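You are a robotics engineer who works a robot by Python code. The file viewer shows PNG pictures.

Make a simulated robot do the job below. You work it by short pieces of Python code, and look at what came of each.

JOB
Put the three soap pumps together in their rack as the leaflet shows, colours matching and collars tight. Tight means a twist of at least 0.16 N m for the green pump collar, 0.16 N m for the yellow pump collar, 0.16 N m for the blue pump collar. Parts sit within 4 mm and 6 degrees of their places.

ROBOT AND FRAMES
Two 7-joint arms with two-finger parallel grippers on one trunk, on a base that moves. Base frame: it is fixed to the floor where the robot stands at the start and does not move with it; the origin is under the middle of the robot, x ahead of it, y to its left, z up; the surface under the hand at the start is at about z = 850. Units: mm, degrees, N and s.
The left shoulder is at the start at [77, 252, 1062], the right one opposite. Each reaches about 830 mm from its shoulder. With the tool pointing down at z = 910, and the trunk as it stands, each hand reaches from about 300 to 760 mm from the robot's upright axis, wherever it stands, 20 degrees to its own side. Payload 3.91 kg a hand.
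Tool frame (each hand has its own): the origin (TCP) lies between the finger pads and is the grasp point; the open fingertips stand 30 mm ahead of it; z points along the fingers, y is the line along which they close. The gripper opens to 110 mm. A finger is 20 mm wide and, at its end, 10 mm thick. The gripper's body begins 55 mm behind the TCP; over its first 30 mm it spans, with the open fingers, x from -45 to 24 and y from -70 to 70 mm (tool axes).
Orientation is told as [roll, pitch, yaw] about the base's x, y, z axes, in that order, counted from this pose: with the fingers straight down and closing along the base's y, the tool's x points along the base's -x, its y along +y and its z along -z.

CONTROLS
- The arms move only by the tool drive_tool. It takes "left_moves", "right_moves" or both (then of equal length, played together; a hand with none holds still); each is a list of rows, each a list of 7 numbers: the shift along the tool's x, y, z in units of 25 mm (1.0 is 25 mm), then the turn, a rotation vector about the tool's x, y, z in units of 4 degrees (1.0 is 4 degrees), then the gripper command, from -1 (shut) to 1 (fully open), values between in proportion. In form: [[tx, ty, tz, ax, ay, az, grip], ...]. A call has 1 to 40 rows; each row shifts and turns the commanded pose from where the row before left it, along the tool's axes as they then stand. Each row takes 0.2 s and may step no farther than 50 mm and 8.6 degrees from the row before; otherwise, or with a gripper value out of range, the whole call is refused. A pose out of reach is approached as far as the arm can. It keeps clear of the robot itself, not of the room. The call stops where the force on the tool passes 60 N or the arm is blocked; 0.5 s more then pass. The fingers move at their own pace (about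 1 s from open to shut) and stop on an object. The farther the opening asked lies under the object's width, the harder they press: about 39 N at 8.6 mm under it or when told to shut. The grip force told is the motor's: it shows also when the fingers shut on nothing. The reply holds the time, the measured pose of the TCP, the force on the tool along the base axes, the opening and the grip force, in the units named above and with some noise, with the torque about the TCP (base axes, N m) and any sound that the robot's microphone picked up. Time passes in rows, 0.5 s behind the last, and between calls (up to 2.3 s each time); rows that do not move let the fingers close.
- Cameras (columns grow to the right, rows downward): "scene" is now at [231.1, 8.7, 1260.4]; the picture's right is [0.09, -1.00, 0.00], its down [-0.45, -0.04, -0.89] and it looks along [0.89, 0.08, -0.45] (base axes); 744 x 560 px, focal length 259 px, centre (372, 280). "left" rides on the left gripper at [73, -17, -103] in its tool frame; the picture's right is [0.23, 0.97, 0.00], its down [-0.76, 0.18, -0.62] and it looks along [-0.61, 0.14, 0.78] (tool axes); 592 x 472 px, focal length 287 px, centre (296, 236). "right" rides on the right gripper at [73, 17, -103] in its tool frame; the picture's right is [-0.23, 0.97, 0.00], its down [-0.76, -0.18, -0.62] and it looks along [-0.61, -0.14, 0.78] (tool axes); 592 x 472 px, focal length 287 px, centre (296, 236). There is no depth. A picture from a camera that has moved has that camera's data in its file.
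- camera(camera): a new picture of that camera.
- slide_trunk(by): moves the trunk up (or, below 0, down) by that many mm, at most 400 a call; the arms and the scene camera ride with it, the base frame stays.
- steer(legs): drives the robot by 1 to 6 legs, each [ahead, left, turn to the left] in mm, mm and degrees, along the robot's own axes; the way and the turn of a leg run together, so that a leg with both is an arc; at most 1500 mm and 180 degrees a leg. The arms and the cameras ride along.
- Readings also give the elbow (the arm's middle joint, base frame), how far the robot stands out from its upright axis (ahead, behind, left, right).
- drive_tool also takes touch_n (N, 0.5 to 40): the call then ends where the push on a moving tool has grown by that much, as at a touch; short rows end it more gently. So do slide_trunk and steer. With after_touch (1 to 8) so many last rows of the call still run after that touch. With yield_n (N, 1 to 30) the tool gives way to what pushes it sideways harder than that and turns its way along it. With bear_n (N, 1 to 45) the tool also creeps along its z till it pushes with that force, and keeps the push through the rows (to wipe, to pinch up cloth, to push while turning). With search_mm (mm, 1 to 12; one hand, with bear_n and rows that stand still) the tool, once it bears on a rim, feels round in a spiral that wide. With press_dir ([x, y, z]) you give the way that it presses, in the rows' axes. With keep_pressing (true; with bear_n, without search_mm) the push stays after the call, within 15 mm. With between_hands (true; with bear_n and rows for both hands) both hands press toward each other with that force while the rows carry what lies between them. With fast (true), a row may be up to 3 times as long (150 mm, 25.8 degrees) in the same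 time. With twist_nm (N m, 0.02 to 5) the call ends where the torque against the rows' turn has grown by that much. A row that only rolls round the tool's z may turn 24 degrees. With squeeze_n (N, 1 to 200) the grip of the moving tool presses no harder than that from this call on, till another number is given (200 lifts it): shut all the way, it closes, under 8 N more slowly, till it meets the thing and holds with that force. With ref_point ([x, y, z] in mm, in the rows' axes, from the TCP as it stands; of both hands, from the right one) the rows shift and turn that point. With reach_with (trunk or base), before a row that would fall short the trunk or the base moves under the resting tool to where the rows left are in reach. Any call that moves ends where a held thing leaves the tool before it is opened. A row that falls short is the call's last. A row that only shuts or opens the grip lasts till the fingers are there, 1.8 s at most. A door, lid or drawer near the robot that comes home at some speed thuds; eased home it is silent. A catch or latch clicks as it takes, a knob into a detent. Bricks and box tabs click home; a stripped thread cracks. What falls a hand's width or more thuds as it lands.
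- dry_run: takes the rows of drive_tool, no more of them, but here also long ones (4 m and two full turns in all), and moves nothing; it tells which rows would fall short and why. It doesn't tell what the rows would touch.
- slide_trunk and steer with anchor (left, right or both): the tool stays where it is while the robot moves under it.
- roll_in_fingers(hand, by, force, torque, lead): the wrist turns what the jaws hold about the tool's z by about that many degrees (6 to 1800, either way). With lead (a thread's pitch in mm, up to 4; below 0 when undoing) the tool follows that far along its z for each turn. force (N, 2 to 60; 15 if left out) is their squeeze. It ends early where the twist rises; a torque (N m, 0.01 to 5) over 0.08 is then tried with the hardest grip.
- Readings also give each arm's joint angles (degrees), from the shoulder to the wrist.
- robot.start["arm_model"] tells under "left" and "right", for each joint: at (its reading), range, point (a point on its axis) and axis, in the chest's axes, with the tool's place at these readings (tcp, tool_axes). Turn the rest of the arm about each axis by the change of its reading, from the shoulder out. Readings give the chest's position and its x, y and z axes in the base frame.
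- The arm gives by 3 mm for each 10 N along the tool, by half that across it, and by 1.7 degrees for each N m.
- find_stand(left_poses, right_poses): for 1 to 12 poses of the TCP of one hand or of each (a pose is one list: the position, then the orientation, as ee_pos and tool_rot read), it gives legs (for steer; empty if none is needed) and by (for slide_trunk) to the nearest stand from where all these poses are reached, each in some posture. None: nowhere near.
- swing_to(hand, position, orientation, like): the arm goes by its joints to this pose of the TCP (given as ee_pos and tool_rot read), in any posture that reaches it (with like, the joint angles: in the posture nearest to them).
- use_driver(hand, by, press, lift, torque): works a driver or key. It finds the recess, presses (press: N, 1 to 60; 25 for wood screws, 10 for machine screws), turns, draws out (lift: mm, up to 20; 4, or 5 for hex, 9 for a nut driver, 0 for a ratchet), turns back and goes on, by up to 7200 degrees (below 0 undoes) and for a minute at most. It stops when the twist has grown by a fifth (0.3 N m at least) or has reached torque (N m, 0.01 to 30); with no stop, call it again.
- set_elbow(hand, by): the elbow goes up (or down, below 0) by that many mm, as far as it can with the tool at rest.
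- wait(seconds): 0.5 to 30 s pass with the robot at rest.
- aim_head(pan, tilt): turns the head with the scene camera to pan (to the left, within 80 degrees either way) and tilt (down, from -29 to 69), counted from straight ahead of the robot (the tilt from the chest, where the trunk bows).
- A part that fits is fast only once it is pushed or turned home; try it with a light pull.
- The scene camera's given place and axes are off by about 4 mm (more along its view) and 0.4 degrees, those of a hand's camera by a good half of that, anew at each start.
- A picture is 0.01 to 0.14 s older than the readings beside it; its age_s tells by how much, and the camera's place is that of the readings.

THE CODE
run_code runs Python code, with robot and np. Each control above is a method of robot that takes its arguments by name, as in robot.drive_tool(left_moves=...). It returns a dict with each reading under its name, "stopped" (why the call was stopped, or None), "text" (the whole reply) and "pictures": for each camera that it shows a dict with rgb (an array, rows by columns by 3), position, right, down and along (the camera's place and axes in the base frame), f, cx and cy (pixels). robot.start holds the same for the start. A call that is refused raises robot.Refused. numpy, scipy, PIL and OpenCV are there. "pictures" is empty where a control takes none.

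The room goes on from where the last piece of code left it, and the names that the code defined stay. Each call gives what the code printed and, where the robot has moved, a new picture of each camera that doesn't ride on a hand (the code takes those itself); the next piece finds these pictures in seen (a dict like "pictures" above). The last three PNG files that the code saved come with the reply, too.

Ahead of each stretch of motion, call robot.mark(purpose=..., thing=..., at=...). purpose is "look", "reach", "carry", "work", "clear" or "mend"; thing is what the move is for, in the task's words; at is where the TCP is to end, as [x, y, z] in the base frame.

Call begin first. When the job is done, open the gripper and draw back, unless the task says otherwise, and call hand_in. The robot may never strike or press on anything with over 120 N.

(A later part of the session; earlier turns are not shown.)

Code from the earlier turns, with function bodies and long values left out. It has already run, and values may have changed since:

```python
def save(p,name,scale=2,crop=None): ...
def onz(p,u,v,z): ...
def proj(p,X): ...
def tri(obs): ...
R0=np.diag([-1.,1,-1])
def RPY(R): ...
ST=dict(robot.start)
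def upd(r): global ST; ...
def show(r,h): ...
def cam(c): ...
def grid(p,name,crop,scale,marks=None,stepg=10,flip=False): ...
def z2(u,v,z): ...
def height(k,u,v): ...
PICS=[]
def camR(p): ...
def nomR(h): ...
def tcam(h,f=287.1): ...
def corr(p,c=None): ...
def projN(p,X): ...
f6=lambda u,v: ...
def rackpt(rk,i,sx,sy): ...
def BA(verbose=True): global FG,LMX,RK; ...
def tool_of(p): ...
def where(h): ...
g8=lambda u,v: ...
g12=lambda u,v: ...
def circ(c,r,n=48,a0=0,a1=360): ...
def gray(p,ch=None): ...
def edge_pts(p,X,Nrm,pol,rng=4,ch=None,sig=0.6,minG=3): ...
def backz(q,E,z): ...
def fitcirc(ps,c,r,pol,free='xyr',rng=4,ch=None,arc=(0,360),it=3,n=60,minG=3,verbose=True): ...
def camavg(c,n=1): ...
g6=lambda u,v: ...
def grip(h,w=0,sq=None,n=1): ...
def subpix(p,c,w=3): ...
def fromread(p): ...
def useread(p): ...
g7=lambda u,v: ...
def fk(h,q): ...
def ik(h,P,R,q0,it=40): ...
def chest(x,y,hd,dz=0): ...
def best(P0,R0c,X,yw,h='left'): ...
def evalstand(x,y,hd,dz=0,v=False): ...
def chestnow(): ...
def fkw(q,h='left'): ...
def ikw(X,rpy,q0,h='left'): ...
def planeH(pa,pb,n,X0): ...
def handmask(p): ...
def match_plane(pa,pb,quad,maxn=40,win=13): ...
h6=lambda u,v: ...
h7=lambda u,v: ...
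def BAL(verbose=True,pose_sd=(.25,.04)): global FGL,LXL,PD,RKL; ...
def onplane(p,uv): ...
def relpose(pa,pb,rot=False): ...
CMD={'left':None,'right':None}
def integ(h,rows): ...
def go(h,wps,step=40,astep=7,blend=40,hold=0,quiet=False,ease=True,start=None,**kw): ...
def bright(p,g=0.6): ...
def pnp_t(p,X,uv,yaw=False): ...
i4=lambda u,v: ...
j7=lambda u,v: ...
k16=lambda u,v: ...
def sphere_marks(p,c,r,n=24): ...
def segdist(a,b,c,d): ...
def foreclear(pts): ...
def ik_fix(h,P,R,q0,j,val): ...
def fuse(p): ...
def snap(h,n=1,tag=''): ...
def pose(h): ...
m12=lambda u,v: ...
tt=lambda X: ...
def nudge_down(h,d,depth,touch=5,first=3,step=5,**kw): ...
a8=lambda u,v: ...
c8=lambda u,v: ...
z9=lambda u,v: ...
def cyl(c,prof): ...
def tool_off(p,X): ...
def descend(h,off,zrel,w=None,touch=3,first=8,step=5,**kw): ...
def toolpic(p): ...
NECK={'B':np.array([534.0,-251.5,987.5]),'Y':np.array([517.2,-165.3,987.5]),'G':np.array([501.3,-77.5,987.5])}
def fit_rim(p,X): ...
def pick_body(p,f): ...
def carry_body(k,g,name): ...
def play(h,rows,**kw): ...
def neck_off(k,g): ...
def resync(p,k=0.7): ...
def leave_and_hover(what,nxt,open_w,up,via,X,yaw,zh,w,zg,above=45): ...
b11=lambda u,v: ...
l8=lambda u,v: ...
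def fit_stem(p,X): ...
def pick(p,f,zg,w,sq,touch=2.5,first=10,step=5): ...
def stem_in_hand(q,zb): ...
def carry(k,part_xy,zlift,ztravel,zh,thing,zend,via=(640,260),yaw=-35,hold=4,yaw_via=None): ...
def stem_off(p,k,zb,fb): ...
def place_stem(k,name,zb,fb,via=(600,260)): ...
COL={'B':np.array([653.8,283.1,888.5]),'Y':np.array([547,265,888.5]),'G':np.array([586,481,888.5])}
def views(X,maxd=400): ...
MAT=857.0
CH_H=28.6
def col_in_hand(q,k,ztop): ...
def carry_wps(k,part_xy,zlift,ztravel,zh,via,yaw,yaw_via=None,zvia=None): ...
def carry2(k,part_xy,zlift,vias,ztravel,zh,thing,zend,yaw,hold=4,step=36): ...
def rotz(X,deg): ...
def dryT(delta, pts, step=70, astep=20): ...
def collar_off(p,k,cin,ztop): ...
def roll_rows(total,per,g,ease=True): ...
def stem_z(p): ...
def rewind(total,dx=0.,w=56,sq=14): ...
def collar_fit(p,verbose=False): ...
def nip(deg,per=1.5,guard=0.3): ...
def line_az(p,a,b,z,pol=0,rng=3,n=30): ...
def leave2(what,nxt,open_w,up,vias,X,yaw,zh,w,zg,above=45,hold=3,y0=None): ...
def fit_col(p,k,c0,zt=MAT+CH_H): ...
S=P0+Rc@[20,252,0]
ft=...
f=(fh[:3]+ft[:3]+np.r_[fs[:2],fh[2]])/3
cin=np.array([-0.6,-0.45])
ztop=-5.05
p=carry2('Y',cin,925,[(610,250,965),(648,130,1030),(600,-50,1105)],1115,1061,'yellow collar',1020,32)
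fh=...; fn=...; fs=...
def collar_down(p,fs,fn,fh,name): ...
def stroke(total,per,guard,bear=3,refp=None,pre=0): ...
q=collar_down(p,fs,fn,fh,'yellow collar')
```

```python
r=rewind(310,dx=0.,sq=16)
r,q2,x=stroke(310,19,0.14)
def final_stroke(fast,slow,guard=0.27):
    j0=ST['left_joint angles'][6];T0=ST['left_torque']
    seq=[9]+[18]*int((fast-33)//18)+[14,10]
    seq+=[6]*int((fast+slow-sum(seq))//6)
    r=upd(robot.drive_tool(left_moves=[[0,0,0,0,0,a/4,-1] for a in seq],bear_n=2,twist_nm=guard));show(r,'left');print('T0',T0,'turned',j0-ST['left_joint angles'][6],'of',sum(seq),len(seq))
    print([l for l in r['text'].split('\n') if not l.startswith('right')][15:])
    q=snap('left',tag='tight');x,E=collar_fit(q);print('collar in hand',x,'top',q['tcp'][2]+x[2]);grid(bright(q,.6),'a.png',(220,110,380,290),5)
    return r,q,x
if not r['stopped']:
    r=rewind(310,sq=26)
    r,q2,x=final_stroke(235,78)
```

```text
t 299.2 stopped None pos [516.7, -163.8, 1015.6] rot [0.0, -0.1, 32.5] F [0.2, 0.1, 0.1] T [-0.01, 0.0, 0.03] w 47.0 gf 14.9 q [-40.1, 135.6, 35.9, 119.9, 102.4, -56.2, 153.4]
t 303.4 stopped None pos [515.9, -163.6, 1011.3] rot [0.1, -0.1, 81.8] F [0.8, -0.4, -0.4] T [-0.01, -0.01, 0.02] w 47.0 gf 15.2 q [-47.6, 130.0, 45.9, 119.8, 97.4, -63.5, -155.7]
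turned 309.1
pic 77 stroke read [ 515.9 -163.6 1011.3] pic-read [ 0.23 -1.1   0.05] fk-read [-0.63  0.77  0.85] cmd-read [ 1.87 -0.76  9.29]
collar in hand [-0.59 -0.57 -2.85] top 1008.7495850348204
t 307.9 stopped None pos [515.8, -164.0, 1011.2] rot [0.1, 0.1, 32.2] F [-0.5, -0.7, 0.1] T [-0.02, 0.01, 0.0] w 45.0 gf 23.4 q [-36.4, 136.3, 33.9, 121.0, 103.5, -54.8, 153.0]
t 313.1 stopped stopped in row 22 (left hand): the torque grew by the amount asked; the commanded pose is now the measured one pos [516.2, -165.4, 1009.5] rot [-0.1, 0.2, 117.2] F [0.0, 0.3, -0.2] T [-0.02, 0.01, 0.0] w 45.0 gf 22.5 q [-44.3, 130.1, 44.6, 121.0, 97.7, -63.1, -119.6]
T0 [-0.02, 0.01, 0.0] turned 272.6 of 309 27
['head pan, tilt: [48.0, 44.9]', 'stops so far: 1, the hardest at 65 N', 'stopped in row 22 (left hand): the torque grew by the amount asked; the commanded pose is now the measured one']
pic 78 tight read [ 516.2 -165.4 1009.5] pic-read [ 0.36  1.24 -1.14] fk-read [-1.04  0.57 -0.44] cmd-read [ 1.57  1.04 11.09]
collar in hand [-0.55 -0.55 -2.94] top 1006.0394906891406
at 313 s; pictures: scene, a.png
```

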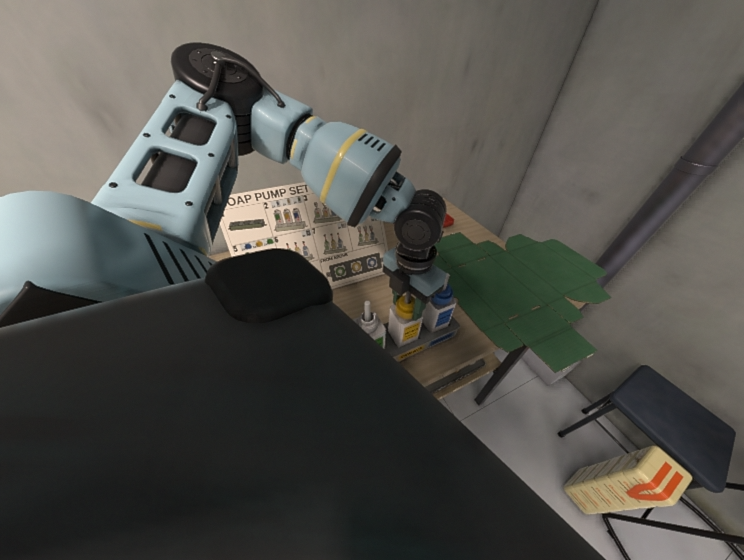

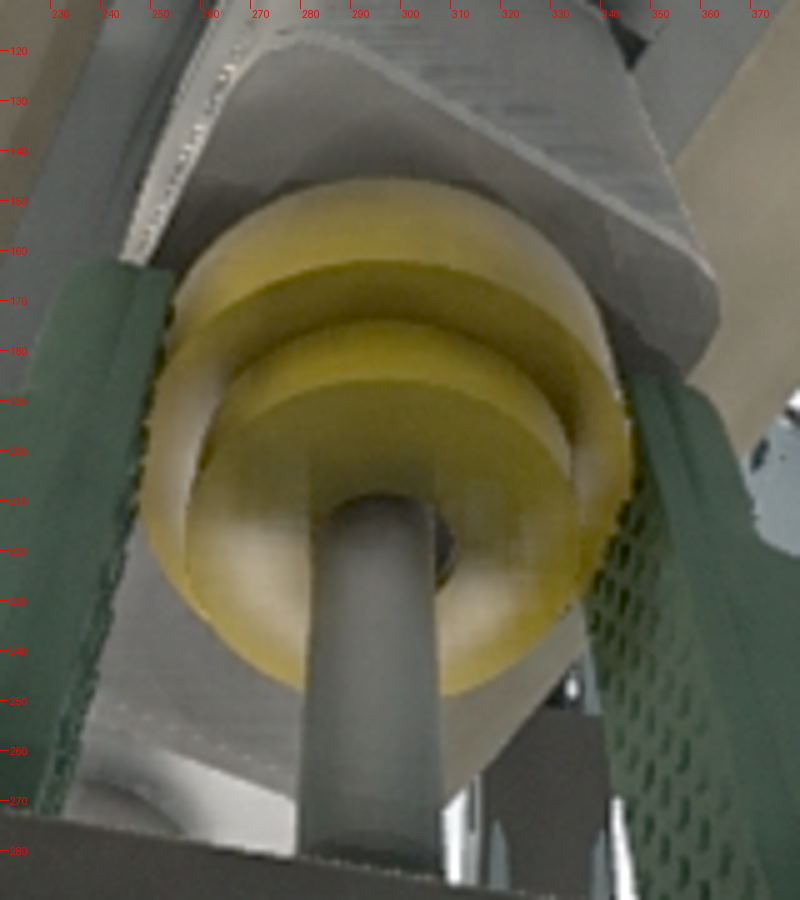

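```python
CMD['left']=(q2['tcp'].copy(),q2['Rt'].copy())
NECK['Y'][:2]=(q2['tcp']+q2['Rt']@R0@np.r_[x[:2],0])[:2];print(NECK['Y'])
p=leave2('yellow collar','green collar',62,1105,[(600,-20,1095),(645,170,1040),(625,360,1000)],COL['G'],-75,930,62,891,above=45,y0=RPY(q2['Rt'])[2]-360)
if p is not None:
    save(p,'b.png');fh,fs,ft=fit_col(p,'G',COL['G'])
```

```text
[ 516.72 -165.03  989.5 ]
27 every row is in reach
t 313.8 stopped None pos [516.2, -165.3, 1009.5] rot [-0.1, 0.2, 117.2] F [-0.8, -0.9, -0.6] T [-0.01, 0.01, 0.01] w 61.9 gf 0.2 q [-44.3, 130.1, 44.6, 121.0, 97.7, -63.1, -119.6]
t 319.6 stopped None pos [590.6, 483.4, 929.1] rot [0.0, 0.4, -74.9] F [0.1, 0.2, 0.3] T [0.01, -0.02, 0.01] w 61.9 gf 0.0 q [-50.4, 12.4, 84.7, 105.7, 65.1, -97.5, -75.4]
pic 79 hover green collar read [590.6 483.4 929.1] pic-read [0.32 0.2  0.03] fk-read [-0.57 -0.53 -0.84] cmd-read [ 0.2 -1.4  0.9]
circle [590.25 482.44 885.6    6.29] n [60] mad 0.056
circle [589.87 482.3  857.    22.9 ] n [54] mad 0.098
circle [589.98 482.86 885.6   17.77] n [42] mad 0.241
at 320 s; pictures: scene, b.png, a.png
```

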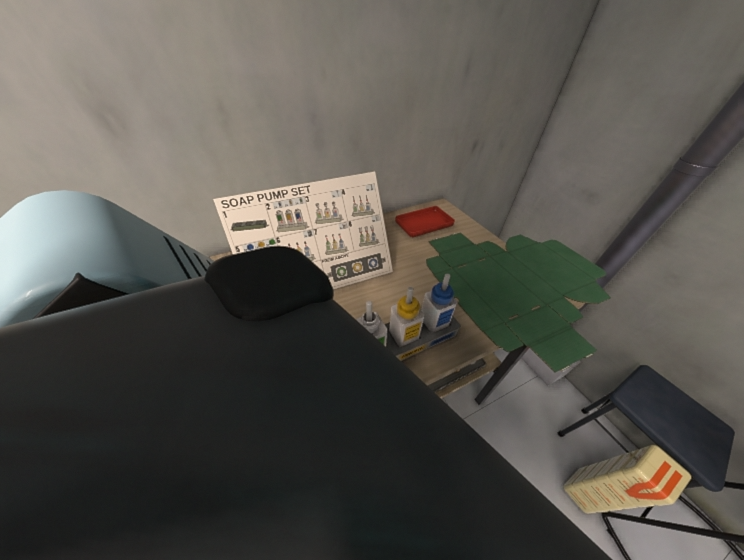

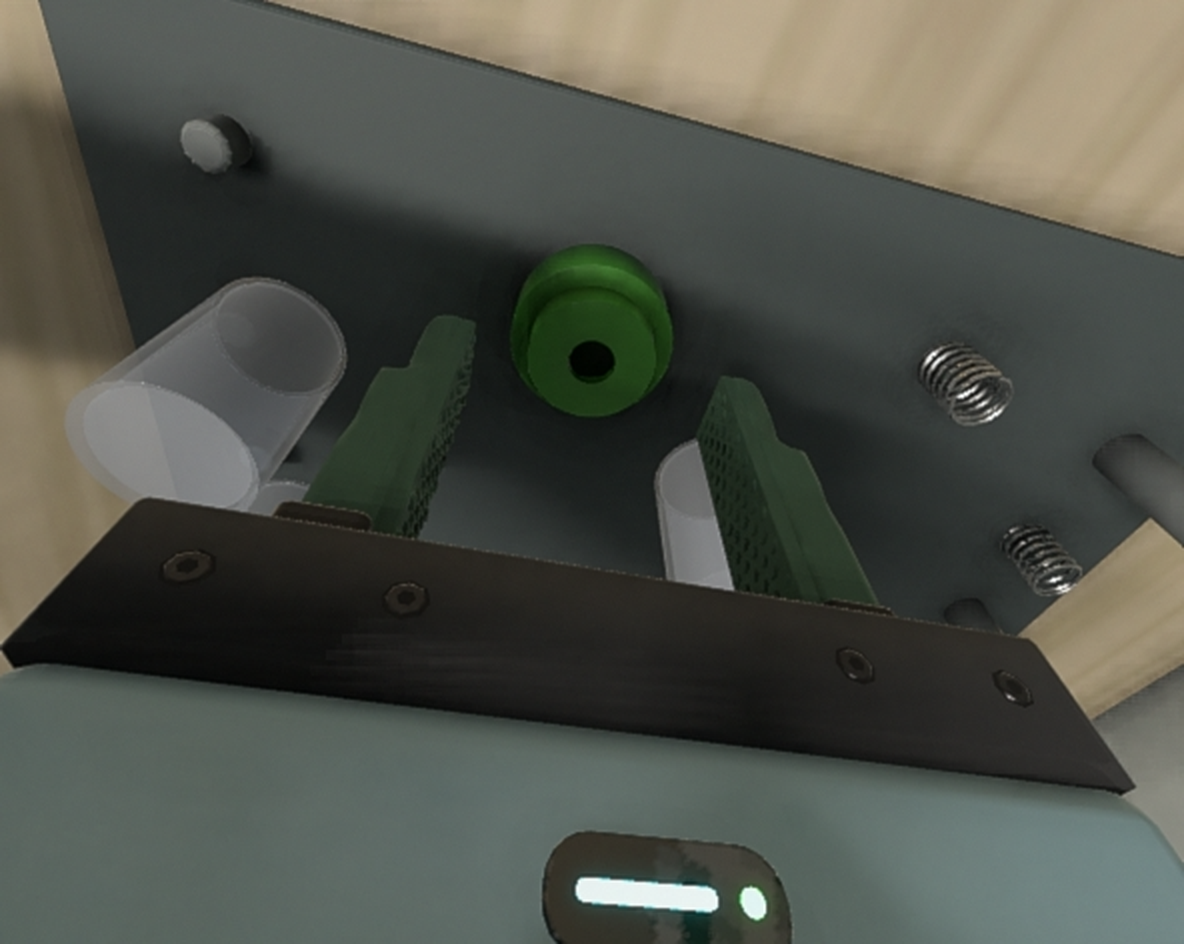

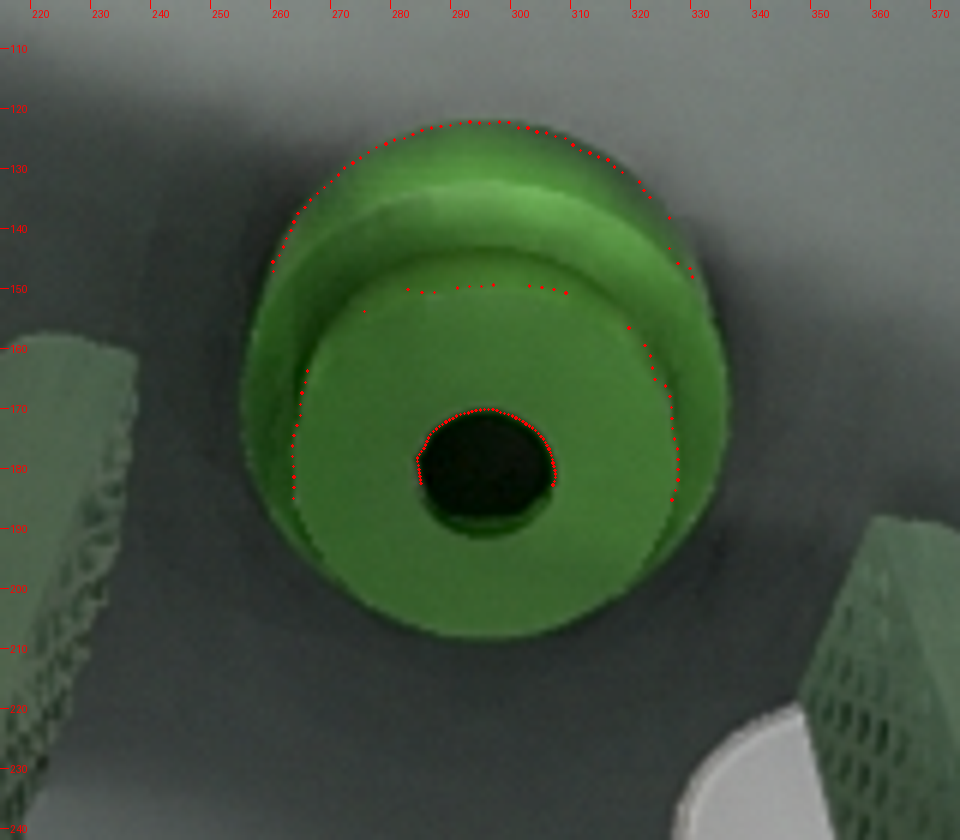

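```python
f=np.r_[(fh[:2]+fs[:2])/2,fh[2]]
q=pick(p,f,891,58,14,touch=3,first=10,step=6)
if q is not None:
    ch_,cs_,ct_=col_in_hand(q,'G',MAT+CH_H-q['tcp'][2])
    cin=ct_[:2].copy();ztop=ct_[2]
    jj=ikw([500,-77,1020],[0,0,22],[-35.0,118,40,135,97,-62,154])[0];print(jj,cin,ztop,ST['left_elbow'])
    print(np.linalg.norm(np.array([500,-77,1115+190])-S))
```

```text
t 321.8 stopped None pos [589.1, 483.2, 893.6] rot [-0.2, 0.1, -74.9] F [-0.3, 0.0, -0.2] T [0.01, -0.01, -0.01] w 57.8 gf 0.1 q [-47.4, 11.5, 81.1, 103.3, 61.7, -94.2, -77.0]
t 323.4 stopped None pos [588.9, 483.3, 893.9] rot [-0.1, 0.1, -74.9] F [-0.4, -0.6, 0.4] T [0.0, 0.0, -0.01] w 45.1 gf 11.3 q [-47.4, 11.4, 81.1, 103.3, 61.8, -94.2, -77.0]
pic 80 held read [588.9 483.3 893.9] pic-read [ 0.06 -2.42 -1.31] fk-read [-0.06 -0.83 -1.1 ] cmd-read [ 1.94 -1.67 -1.73]
circle [-0.24 -0.35 -7.49  6.35] n [60] mad 0.038
circle [-1.01 -0.47 -6.09 17.72] n [77] mad 0.061
circle [ -0.96  -0.71 -34.69  22.9 ] n [59] mad 0.058
[-30.37 120.67  31.15 137.68  92.87 -62.88 149.96] [-1.01 -0.47] -6.093788843843621 [281.7, 444.2, 1075.1]
294.3715060613035
at 323 s; pictures: scene, a.png
```

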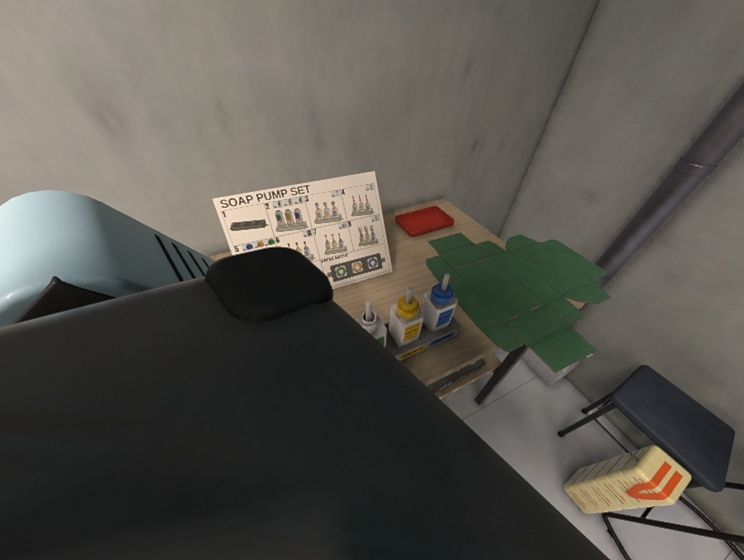

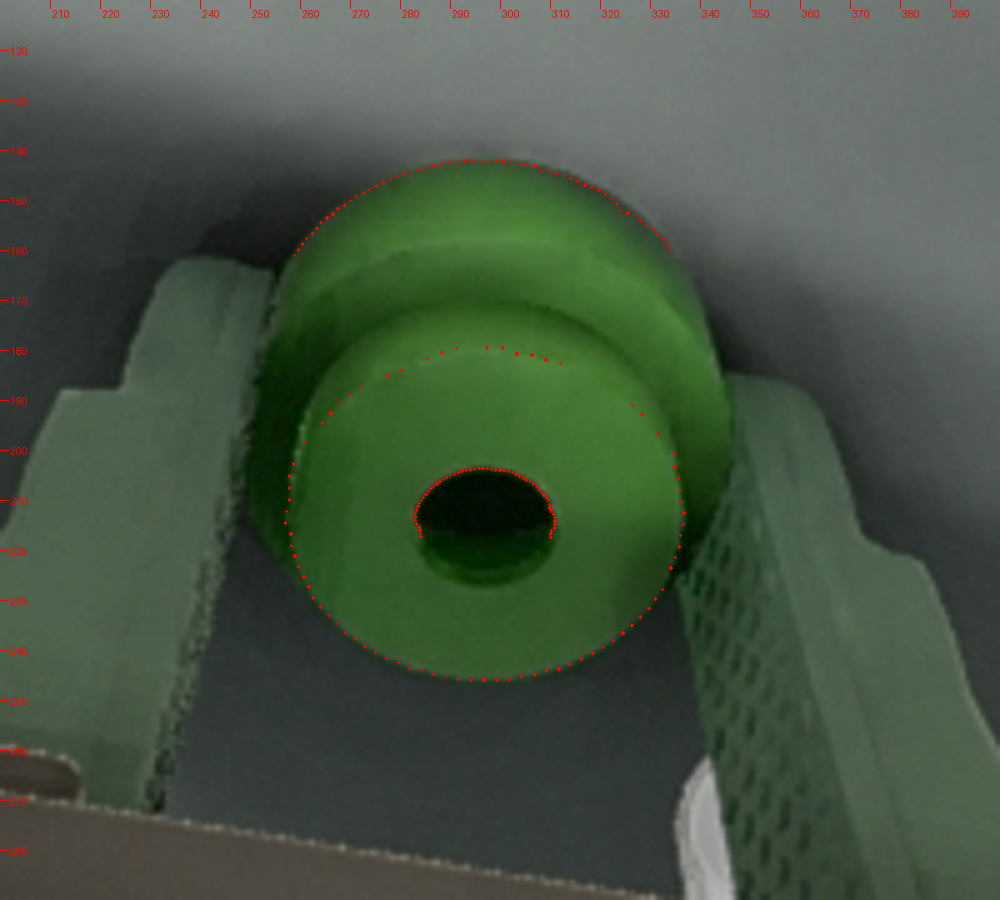

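```python
p=carry2('G',cin,985,[(615,360,1020),(640,150,1060),(575,-15,1110)],1117,1062,'green collar',1021,24)
if p is not None:
    fs,fn,fh=collar_off(p,'G',cin,ztop)
```

```text
25 every row is in reach
t 328.9 stopped None pos [501.0, -76.5, 1061.6] rot [0.1, 0.1, 24.3] F [-0.1, 0.0, 0.7] T [-0.02, 0.0, -0.01] w 45.1 gf 10.7 q [-51.0, 109.1, 65.8, 137.9, 95.6, -84.1, 151.1]
pic 81 green collar hover read [ 501.   -76.5 1061.6] pic-read [-1.38  0.03  0.12] fk-read [-0.63  1.23  1.2 ] cmd-read [-0.84  0.85  0.4 ]
circle [  0.37  -0.78 -17.04   5.45] n [60] mad 0.052
circle [  0.37  -0.78 -17.04   5.45] n [60] mad 0.052
circle [ -1.57  -0.09 -69.54  18.4 ] n [39] mad 0.318
circle [-1.   -0.44 -6.09  6.35] n [53] mad 0.086
at 329 s; pictures: scene, a.png
```

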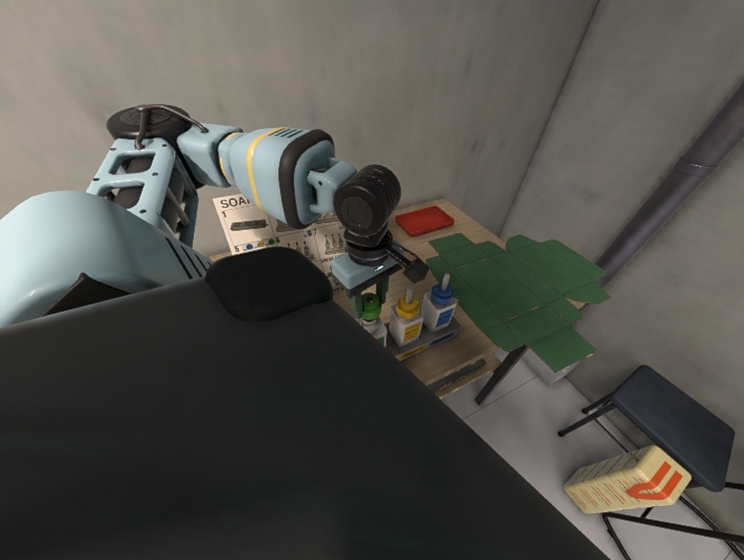

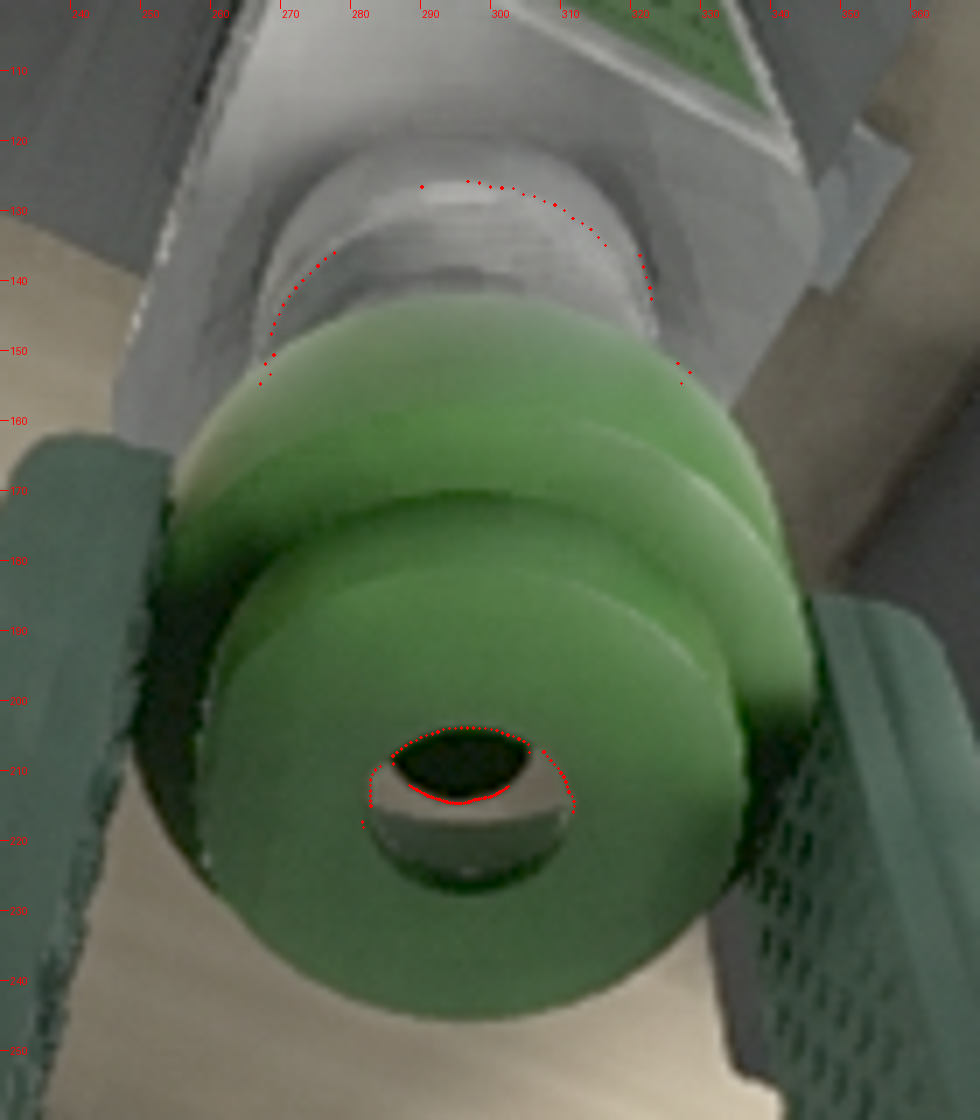

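```python
q=collar_down(p,fs,np.array([0.1,-0.6]),fh,'green collar')
if abs(q['tcp'][2]+ztop-1015.7)<2:
    print(robot.dry_run(left_moves=roll_rows(310,18,-1))['text'])
    robot.mark(purpose='work',thing='green collar',at=[float(q['tcp'][0]),float(q['tcp'][1]),1010.])
    r,q2,x=stroke(310,18,0.14,bear=4,refp=[-cin[0],cin[1],0],pre=1)
else: grid(bright(q,.6),'a.png',(220,110,380,290),5)
```

```text
t 332.3 stopped stopped in row 14 (left hand): the force on the tool changed by as much as was asked; the commanded pose now lies on the row's line, as far along as the tool got pos [503.0, -77.4, 1021.1] rot [0.0, 0.1, 24.3] F [-0.4, -0.1, 0.2] T [-0.02, 0.02, 0.0] w 45.1 gf 11.2 q [-48.7, 110.6, 55.0, 137.9, 89.6, -77.0, 151.8]
pic 82 green collar on neck read [ 503.   -77.4 1021.1] pic-read [-0.65  0.43  0.28] fk-read [-0.04  1.47  1.44] cmd-read [-1.53  1.91  0.57]
[ 502.77  -76.77 1021.67] collar top 1015.5783939912188
every row is in reach
t 336.8 stopped None pos [500.5, -76.1, 1019.4] rot [0.2, 0.0, 73.8] F [-1.6, -0.2, 3.8] T [-0.07, 0.14, 0.04] w 45.1 gf 11.8 q [-36.7, 115.2, 39.9, 138.0, 91.0, -69.3, -158.5]
turned 310.3
pic 83 stroke read [ 500.5  -76.1 1019.4] pic-read [ 0.31 -0.39 -3.01] fk-read [ 1.12  0.59 -0.75] cmd-read [0.97 0.61 2.27]
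collar in hand [-1.53 -0.6  -5.22] top 1012.9292843127216
at 337 s; pictures: scene, a.png
```

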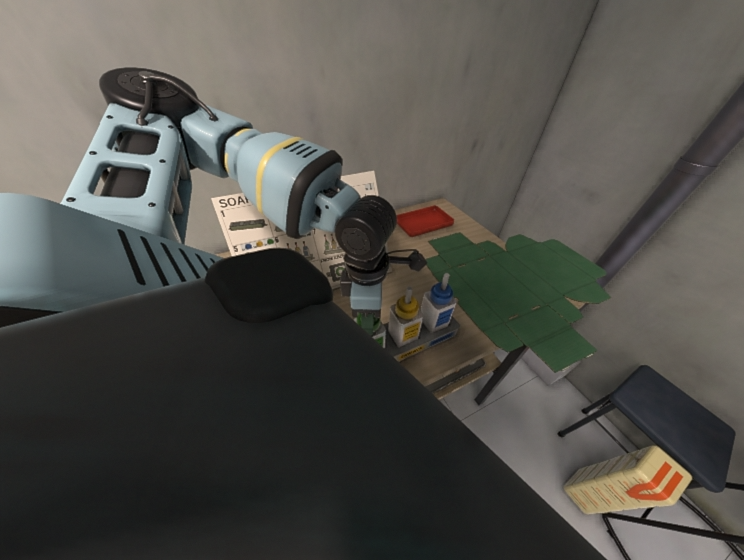

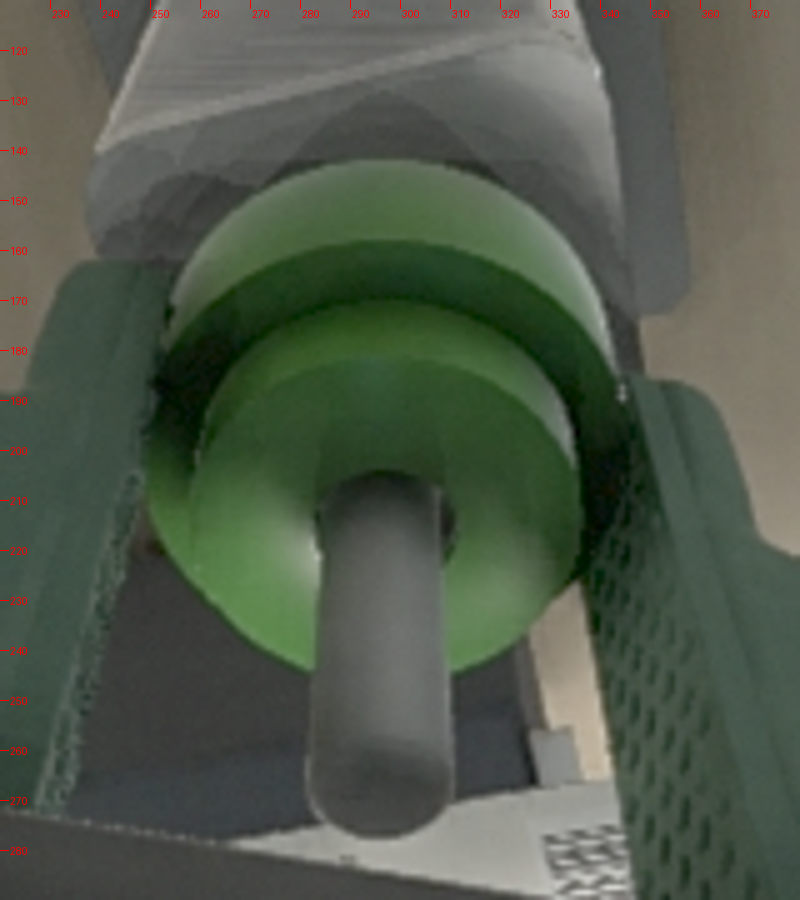

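```python
r=rewind(310,dx=0.,sq=16)
r,q2,x=stroke(310,19,0.14)
if not r['stopped']:
    r=rewind(310,sq=26)
    r,q2,x=final_stroke(250,58,guard=0.28)
```

```text
t 341.5 stopped None pos [501.2, -76.1, 1016.9] rot [0.2, 0.2, 24.1] F [0.8, -0.4, 1.1] T [0.02, -0.03, 0.01] w 46.8 gf 15.0 q [-32.8, 115.6, 37.6, 138.5, 92.1, -68.7, 151.7]
t 345.8 stopped None pos [500.6, -74.5, 1012.9] rot [0.2, 0.2, 74.0] F [-1.8, 0.6, 2.8] T [0.02, 0.09, 0.07] w 46.8 gf 14.6 q [-28.9, 118.4, 31.7, 138.7, 92.3, -64.5, -158.3]
turned 310.0
pic 84 stroke read [ 500.6  -74.5 1012.9] pic-read [ 0.63 -1.47  0.02] fk-read [ 0.95 -1.23  0.3 ] cmd-read [ 0.87 -0.99  8.77]
collar in hand [-2.3  -0.62 -4.13] top 1008.8764779040106
t 350.4 stopped None pos [503.1, -76.8, 1012.8] rot [0.1, 0.1, 24.3] F [0.0, -0.6, -0.7] T [0.01, 0.01, -0.01] w 46.5 gf 22.9 q [-26.7, 121.7, 27.5, 138.2, 93.1, -60.9, 151.9]
t 355.9 stopped stopped in row 22 (left hand): the torque grew by the amount asked; the commanded pose is now the measured one pos [502.0, -77.2, 1010.6] rot [0.5, 0.2, 100.4] F [-0.7, -0.9, 0.5] T [-0.04, 0.0, -0.04] w 45.0 gf 21.4 q [-26.9, 121.4, 27.3, 138.3, 92.6, -60.2, -131.9]
T0 [0.01, 0.01, -0.01] turned 283.8 of 303 24
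['head pan, tilt: [48.0, 44.9]', 'stops so far: 1, the hardest at 65 N', 'stopped in row 22 (left hand): the torque grew by the amount asked; the commanded pose is now the measured one']
pic 85 tight read [ 502.   -77.2 1010.6] pic-read [ 0.34 -1.78 -0.28] fk-read [ 0.02  0.53 -0.47] cmd-read [-0.53  1.71 11.07]
collar in hand [-0.4  -0.69 -3.59] top 1006.7571248598049
at 356 s; pictures: scene, a.png
```

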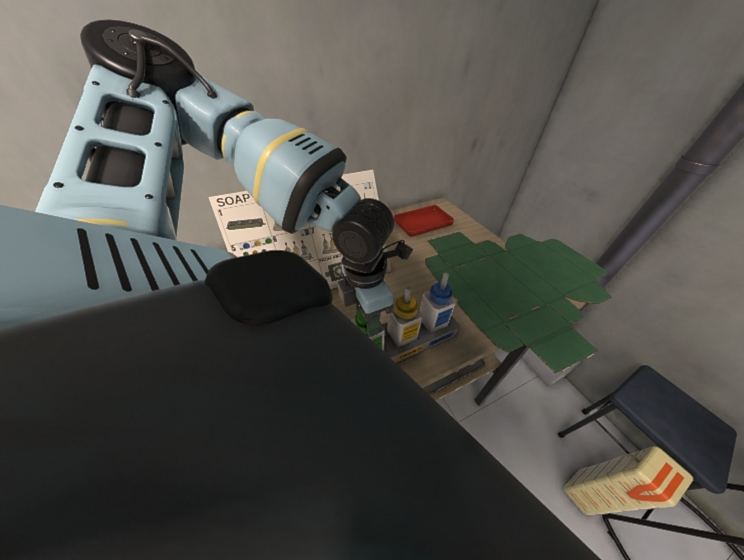

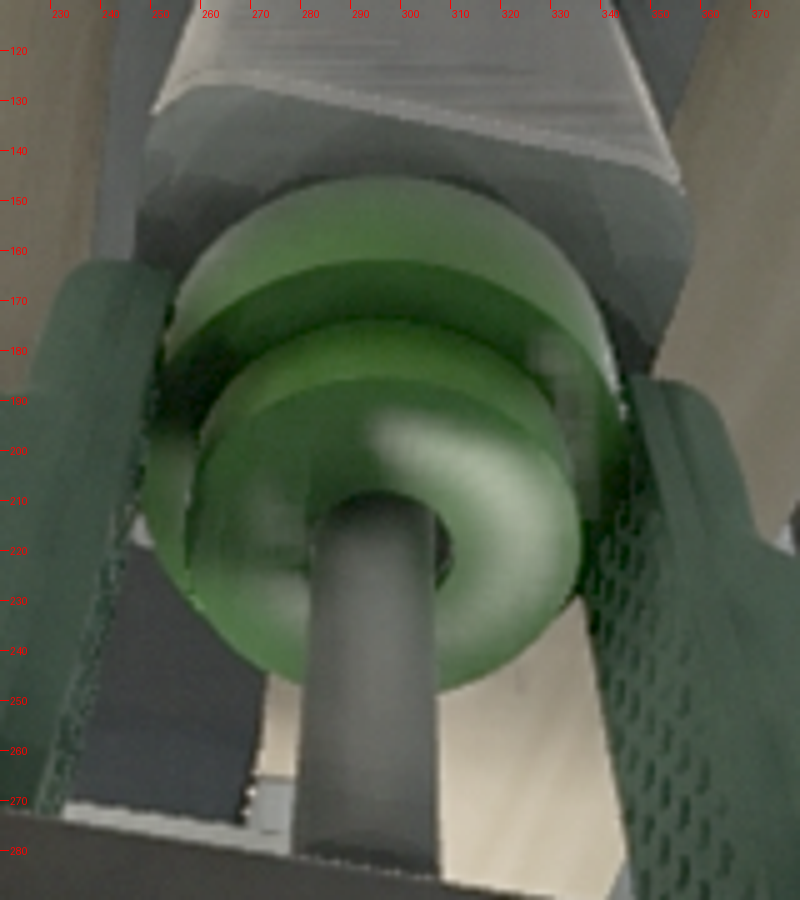

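```python
NECK['G'][:2]=(q2['tcp']+q2['Rt']@R0@np.r_[x[:2],0])[:2]*.5+.5*np.array([500.8,-76.8]);print(NECK)
qG=q2
grid(bright(PICS[79],.7),'a.png',(440,150,560,310),7)
grid(bright(PICS[45],.7),'b.png',(340,15,460,230),6)
grid(bright(PICS[58],.8),'c.png',(420,150,520,305),7)
```

```text
{'B': array([ 534.8, -251.5,  989.5]), 'Y': array([ 516.72, -165.03,  989.5 ]), 'G': array([501.83, -77.34, 989.5 ])}
at 356 s; pictures: a.png, b.png, c.png
```

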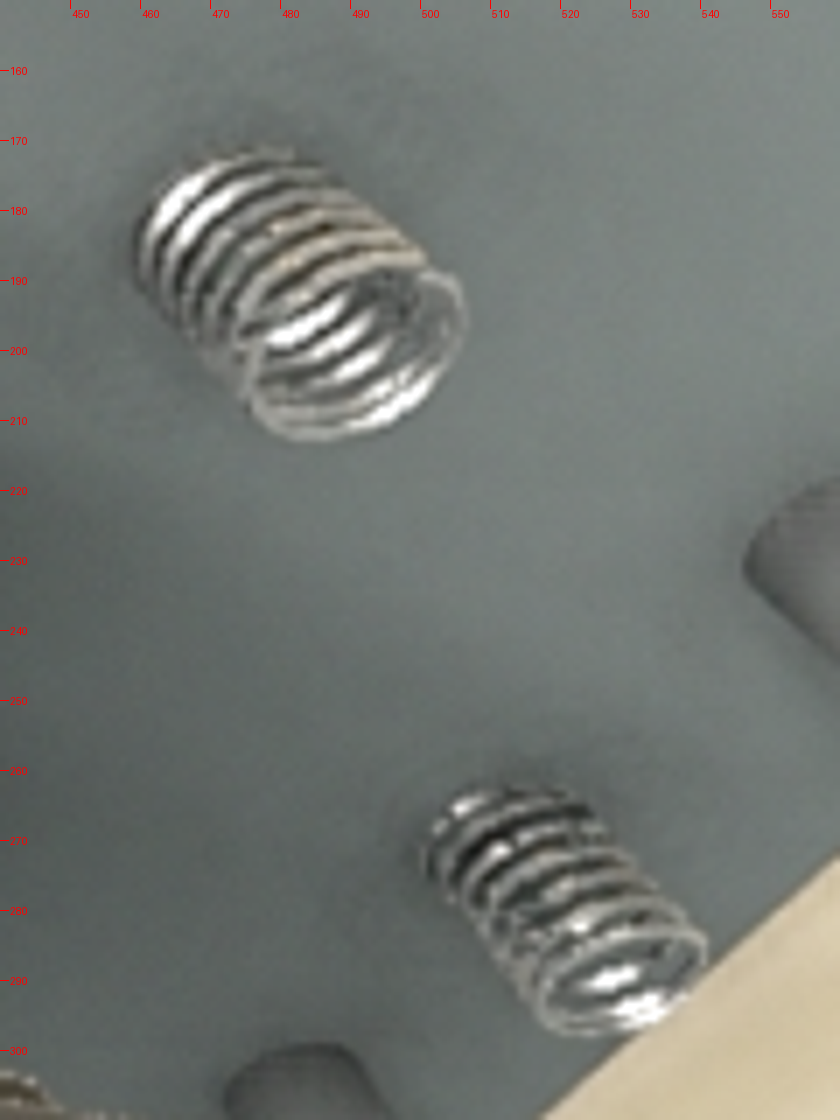

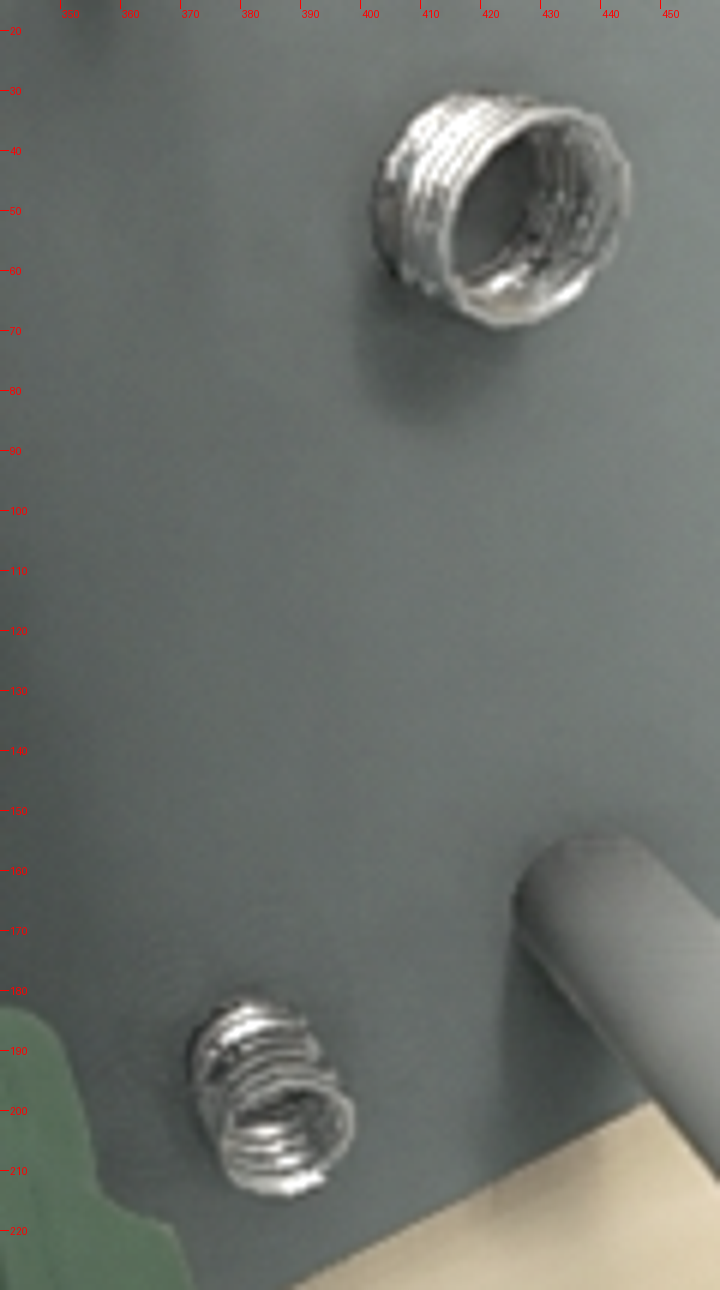

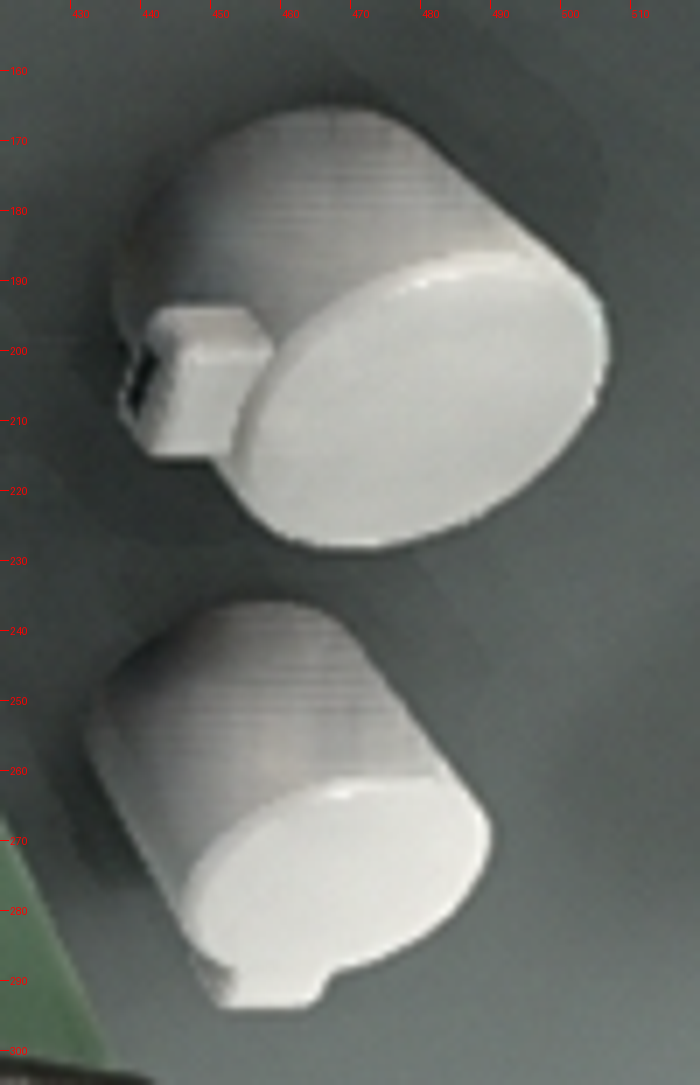

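```python
c45,c79,c58,c57=[corr(PICS[i]) for i in (45,79,58,57)]
print('sp3',tri([(c45,429.3,50.8),(c79,490.8,200.3)]))
print('sp2',tri([(c45,387.7,205),(c79,528.5,290)]))
for nm,pp,pts in [('sp3',c45,[(414,55),(445,46)])]:
    a,b=[onz(pp,*u,881) for u in pts];print(np.linalg.norm(a-b))
for nm,c0 in [('h1',(645,367)),('h2',(691.3,382.3))]:
    ps=[PICS[i] for i in (45,49,57,58,72)] if nm=='h1' else [PICS[i] for i in (45,57,58,72)]
    f,E=fitcirc(ps,[*c0,881],11.7,-1,free='xy',rng=8,arc=(110,250))
    f,E=fitcirc(ps,f[:3],11.7,0,free='xyzr',rng=3,arc=(-180,180))
    globals()[nm]=f
    if nm=='h1': E1=E
    else: E2=E
grid(bright(PICS[58],.8),'c.png',(420,150,520,305),7,marks=[E1[3],E2[2]])
grid(bright(PICS[45],.8),'b.png',(110,30,240,160),7,marks=[E1[0],E2[0]])
```

```text
sp3 (array([701.57, 524.47, 879.89]), [array([-0.1, -0. ]), array([ 0.1, -0. ])])
sp2 (array([798.49, 482.81, 878.32]), [array([-0.3, -0.1]), array([0.4, 0. ])])
17.070766761577538
circle [644.46 364.82 881.    11.7 ] n [29, 43, 58, 47, 60] mad 0.788
circle [645.62 365.24 880.38  11.32] n [9, 22, 20, 26, 57] mad 0.193
circle [690.56 382.4  881.    11.7 ] n [59, 21, 15, 33] mad 0.43
circle [691.54 380.5  878.24  11.43] n [57, 38, 23, 34] mad 0.231
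at 356 s; pictures: c.png, b.png
```

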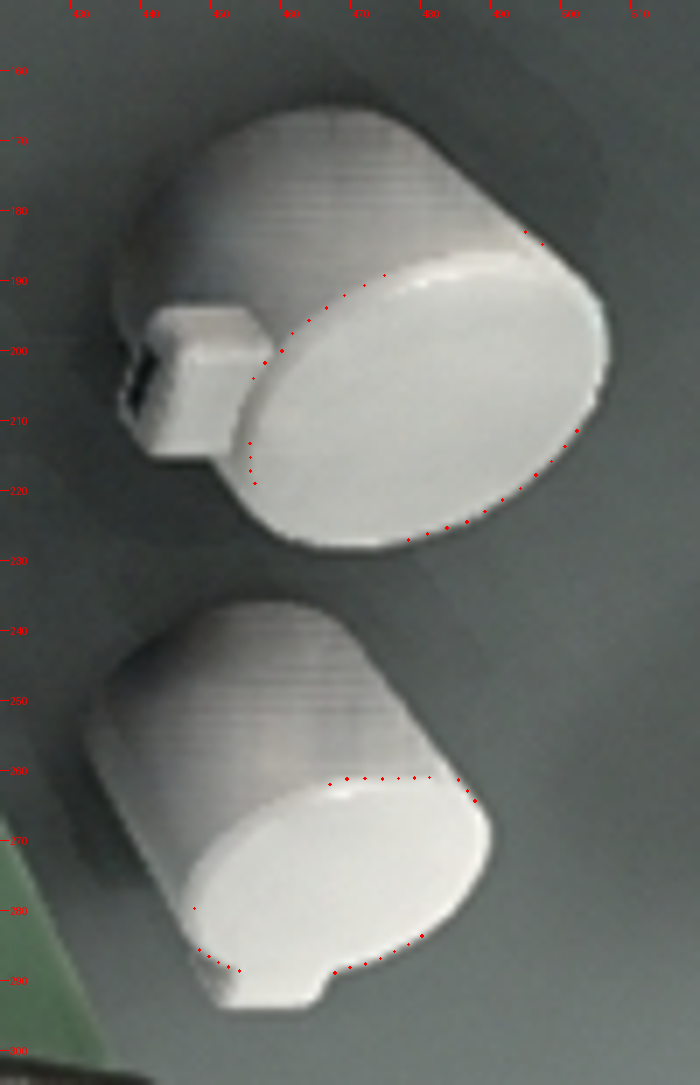

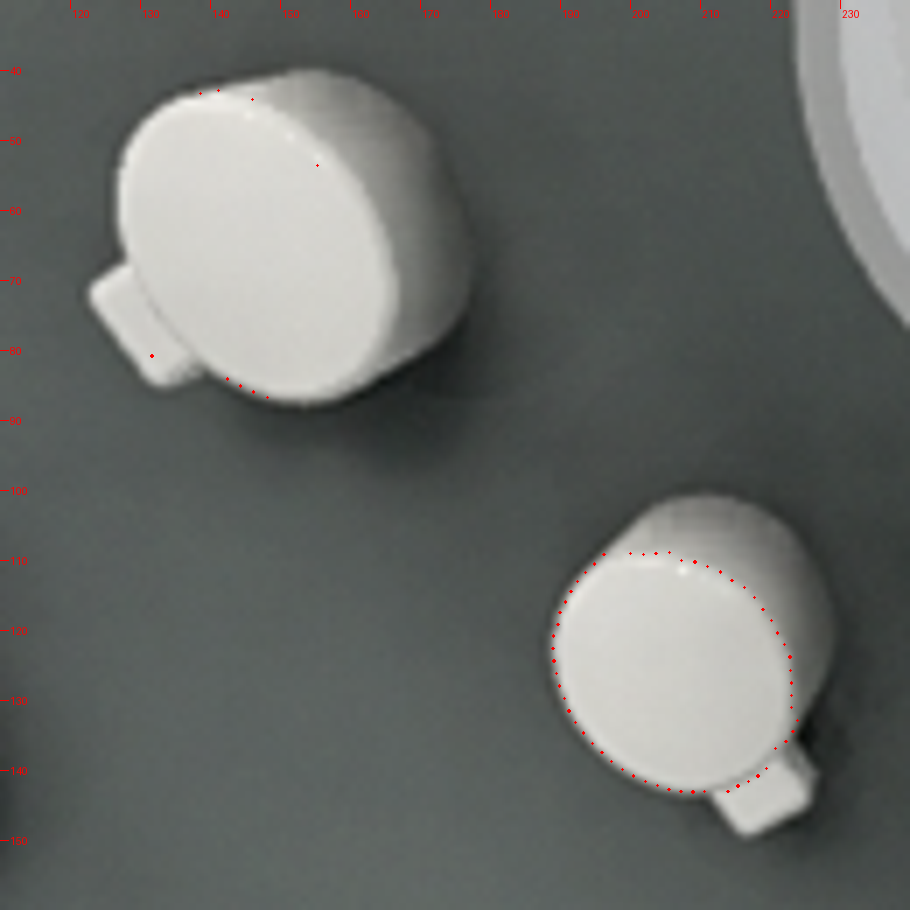

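```python
CMD['left']=(qG['tcp'].copy(),qG['Rt'].copy())
SP={'3':np.array([701.6,524.5,879.5]),'2':np.array([798.0,482.8,879.5]),'1':np.array([782.6,384.5,879.5])}
p=leave2('green collar','spring for the blue pump',60,1105,[(595,10,1092),(660,230,1035),(690,430,1000)],SP['3'],-110,920,36,890,above=45,y0=RPY(qG['Rt'])[2]-360)
if p is not None:
    save(p,'b.png');u,v=proj(corr(p),SP['3']-[0,0,10]);grid(bright(p,.8),'a.png',(u-40,v-40,u+40,v+40),12,marks=[projN(corr(p),circ(SP['3'],8.7)),projN(corr(p),circ(SP['3']-[0,0,22],8.7))])
```

```text
25 every row is in reach
t 356.5 stopped None pos [502.8, -77.1, 1010.6] rot [0.5, 0.2, 100.5] F [-0.5, -0.1, -0.4] T [-0.02, 0.01, 0.02] w 60.0 gf 0.1 q [-26.9, 121.3, 27.2, 138.2, 92.6, -60.2, -132.1]
t 362.1 stopped None pos [697.5, 527.4, 916.9] rot [0.1, 0.0, -109.8] F [0.8, 0.4, 0.7] T [0.01, 0.04, 0.02] w 36.2 gf 0.1 q [-46.7, 31.8, 84.2, 76.8, 63.2, -94.0, -118.9]
pic 86 hover spring for the blue pump read [697.5 527.4 916.9] pic-read [ 1.8  -0.37 -0.28] fk-read [1.45 0.01 0.92] cmd-read [ 4.1 -2.9  3.1]
at 362 s; pictures: scene, b.png, a.png
```

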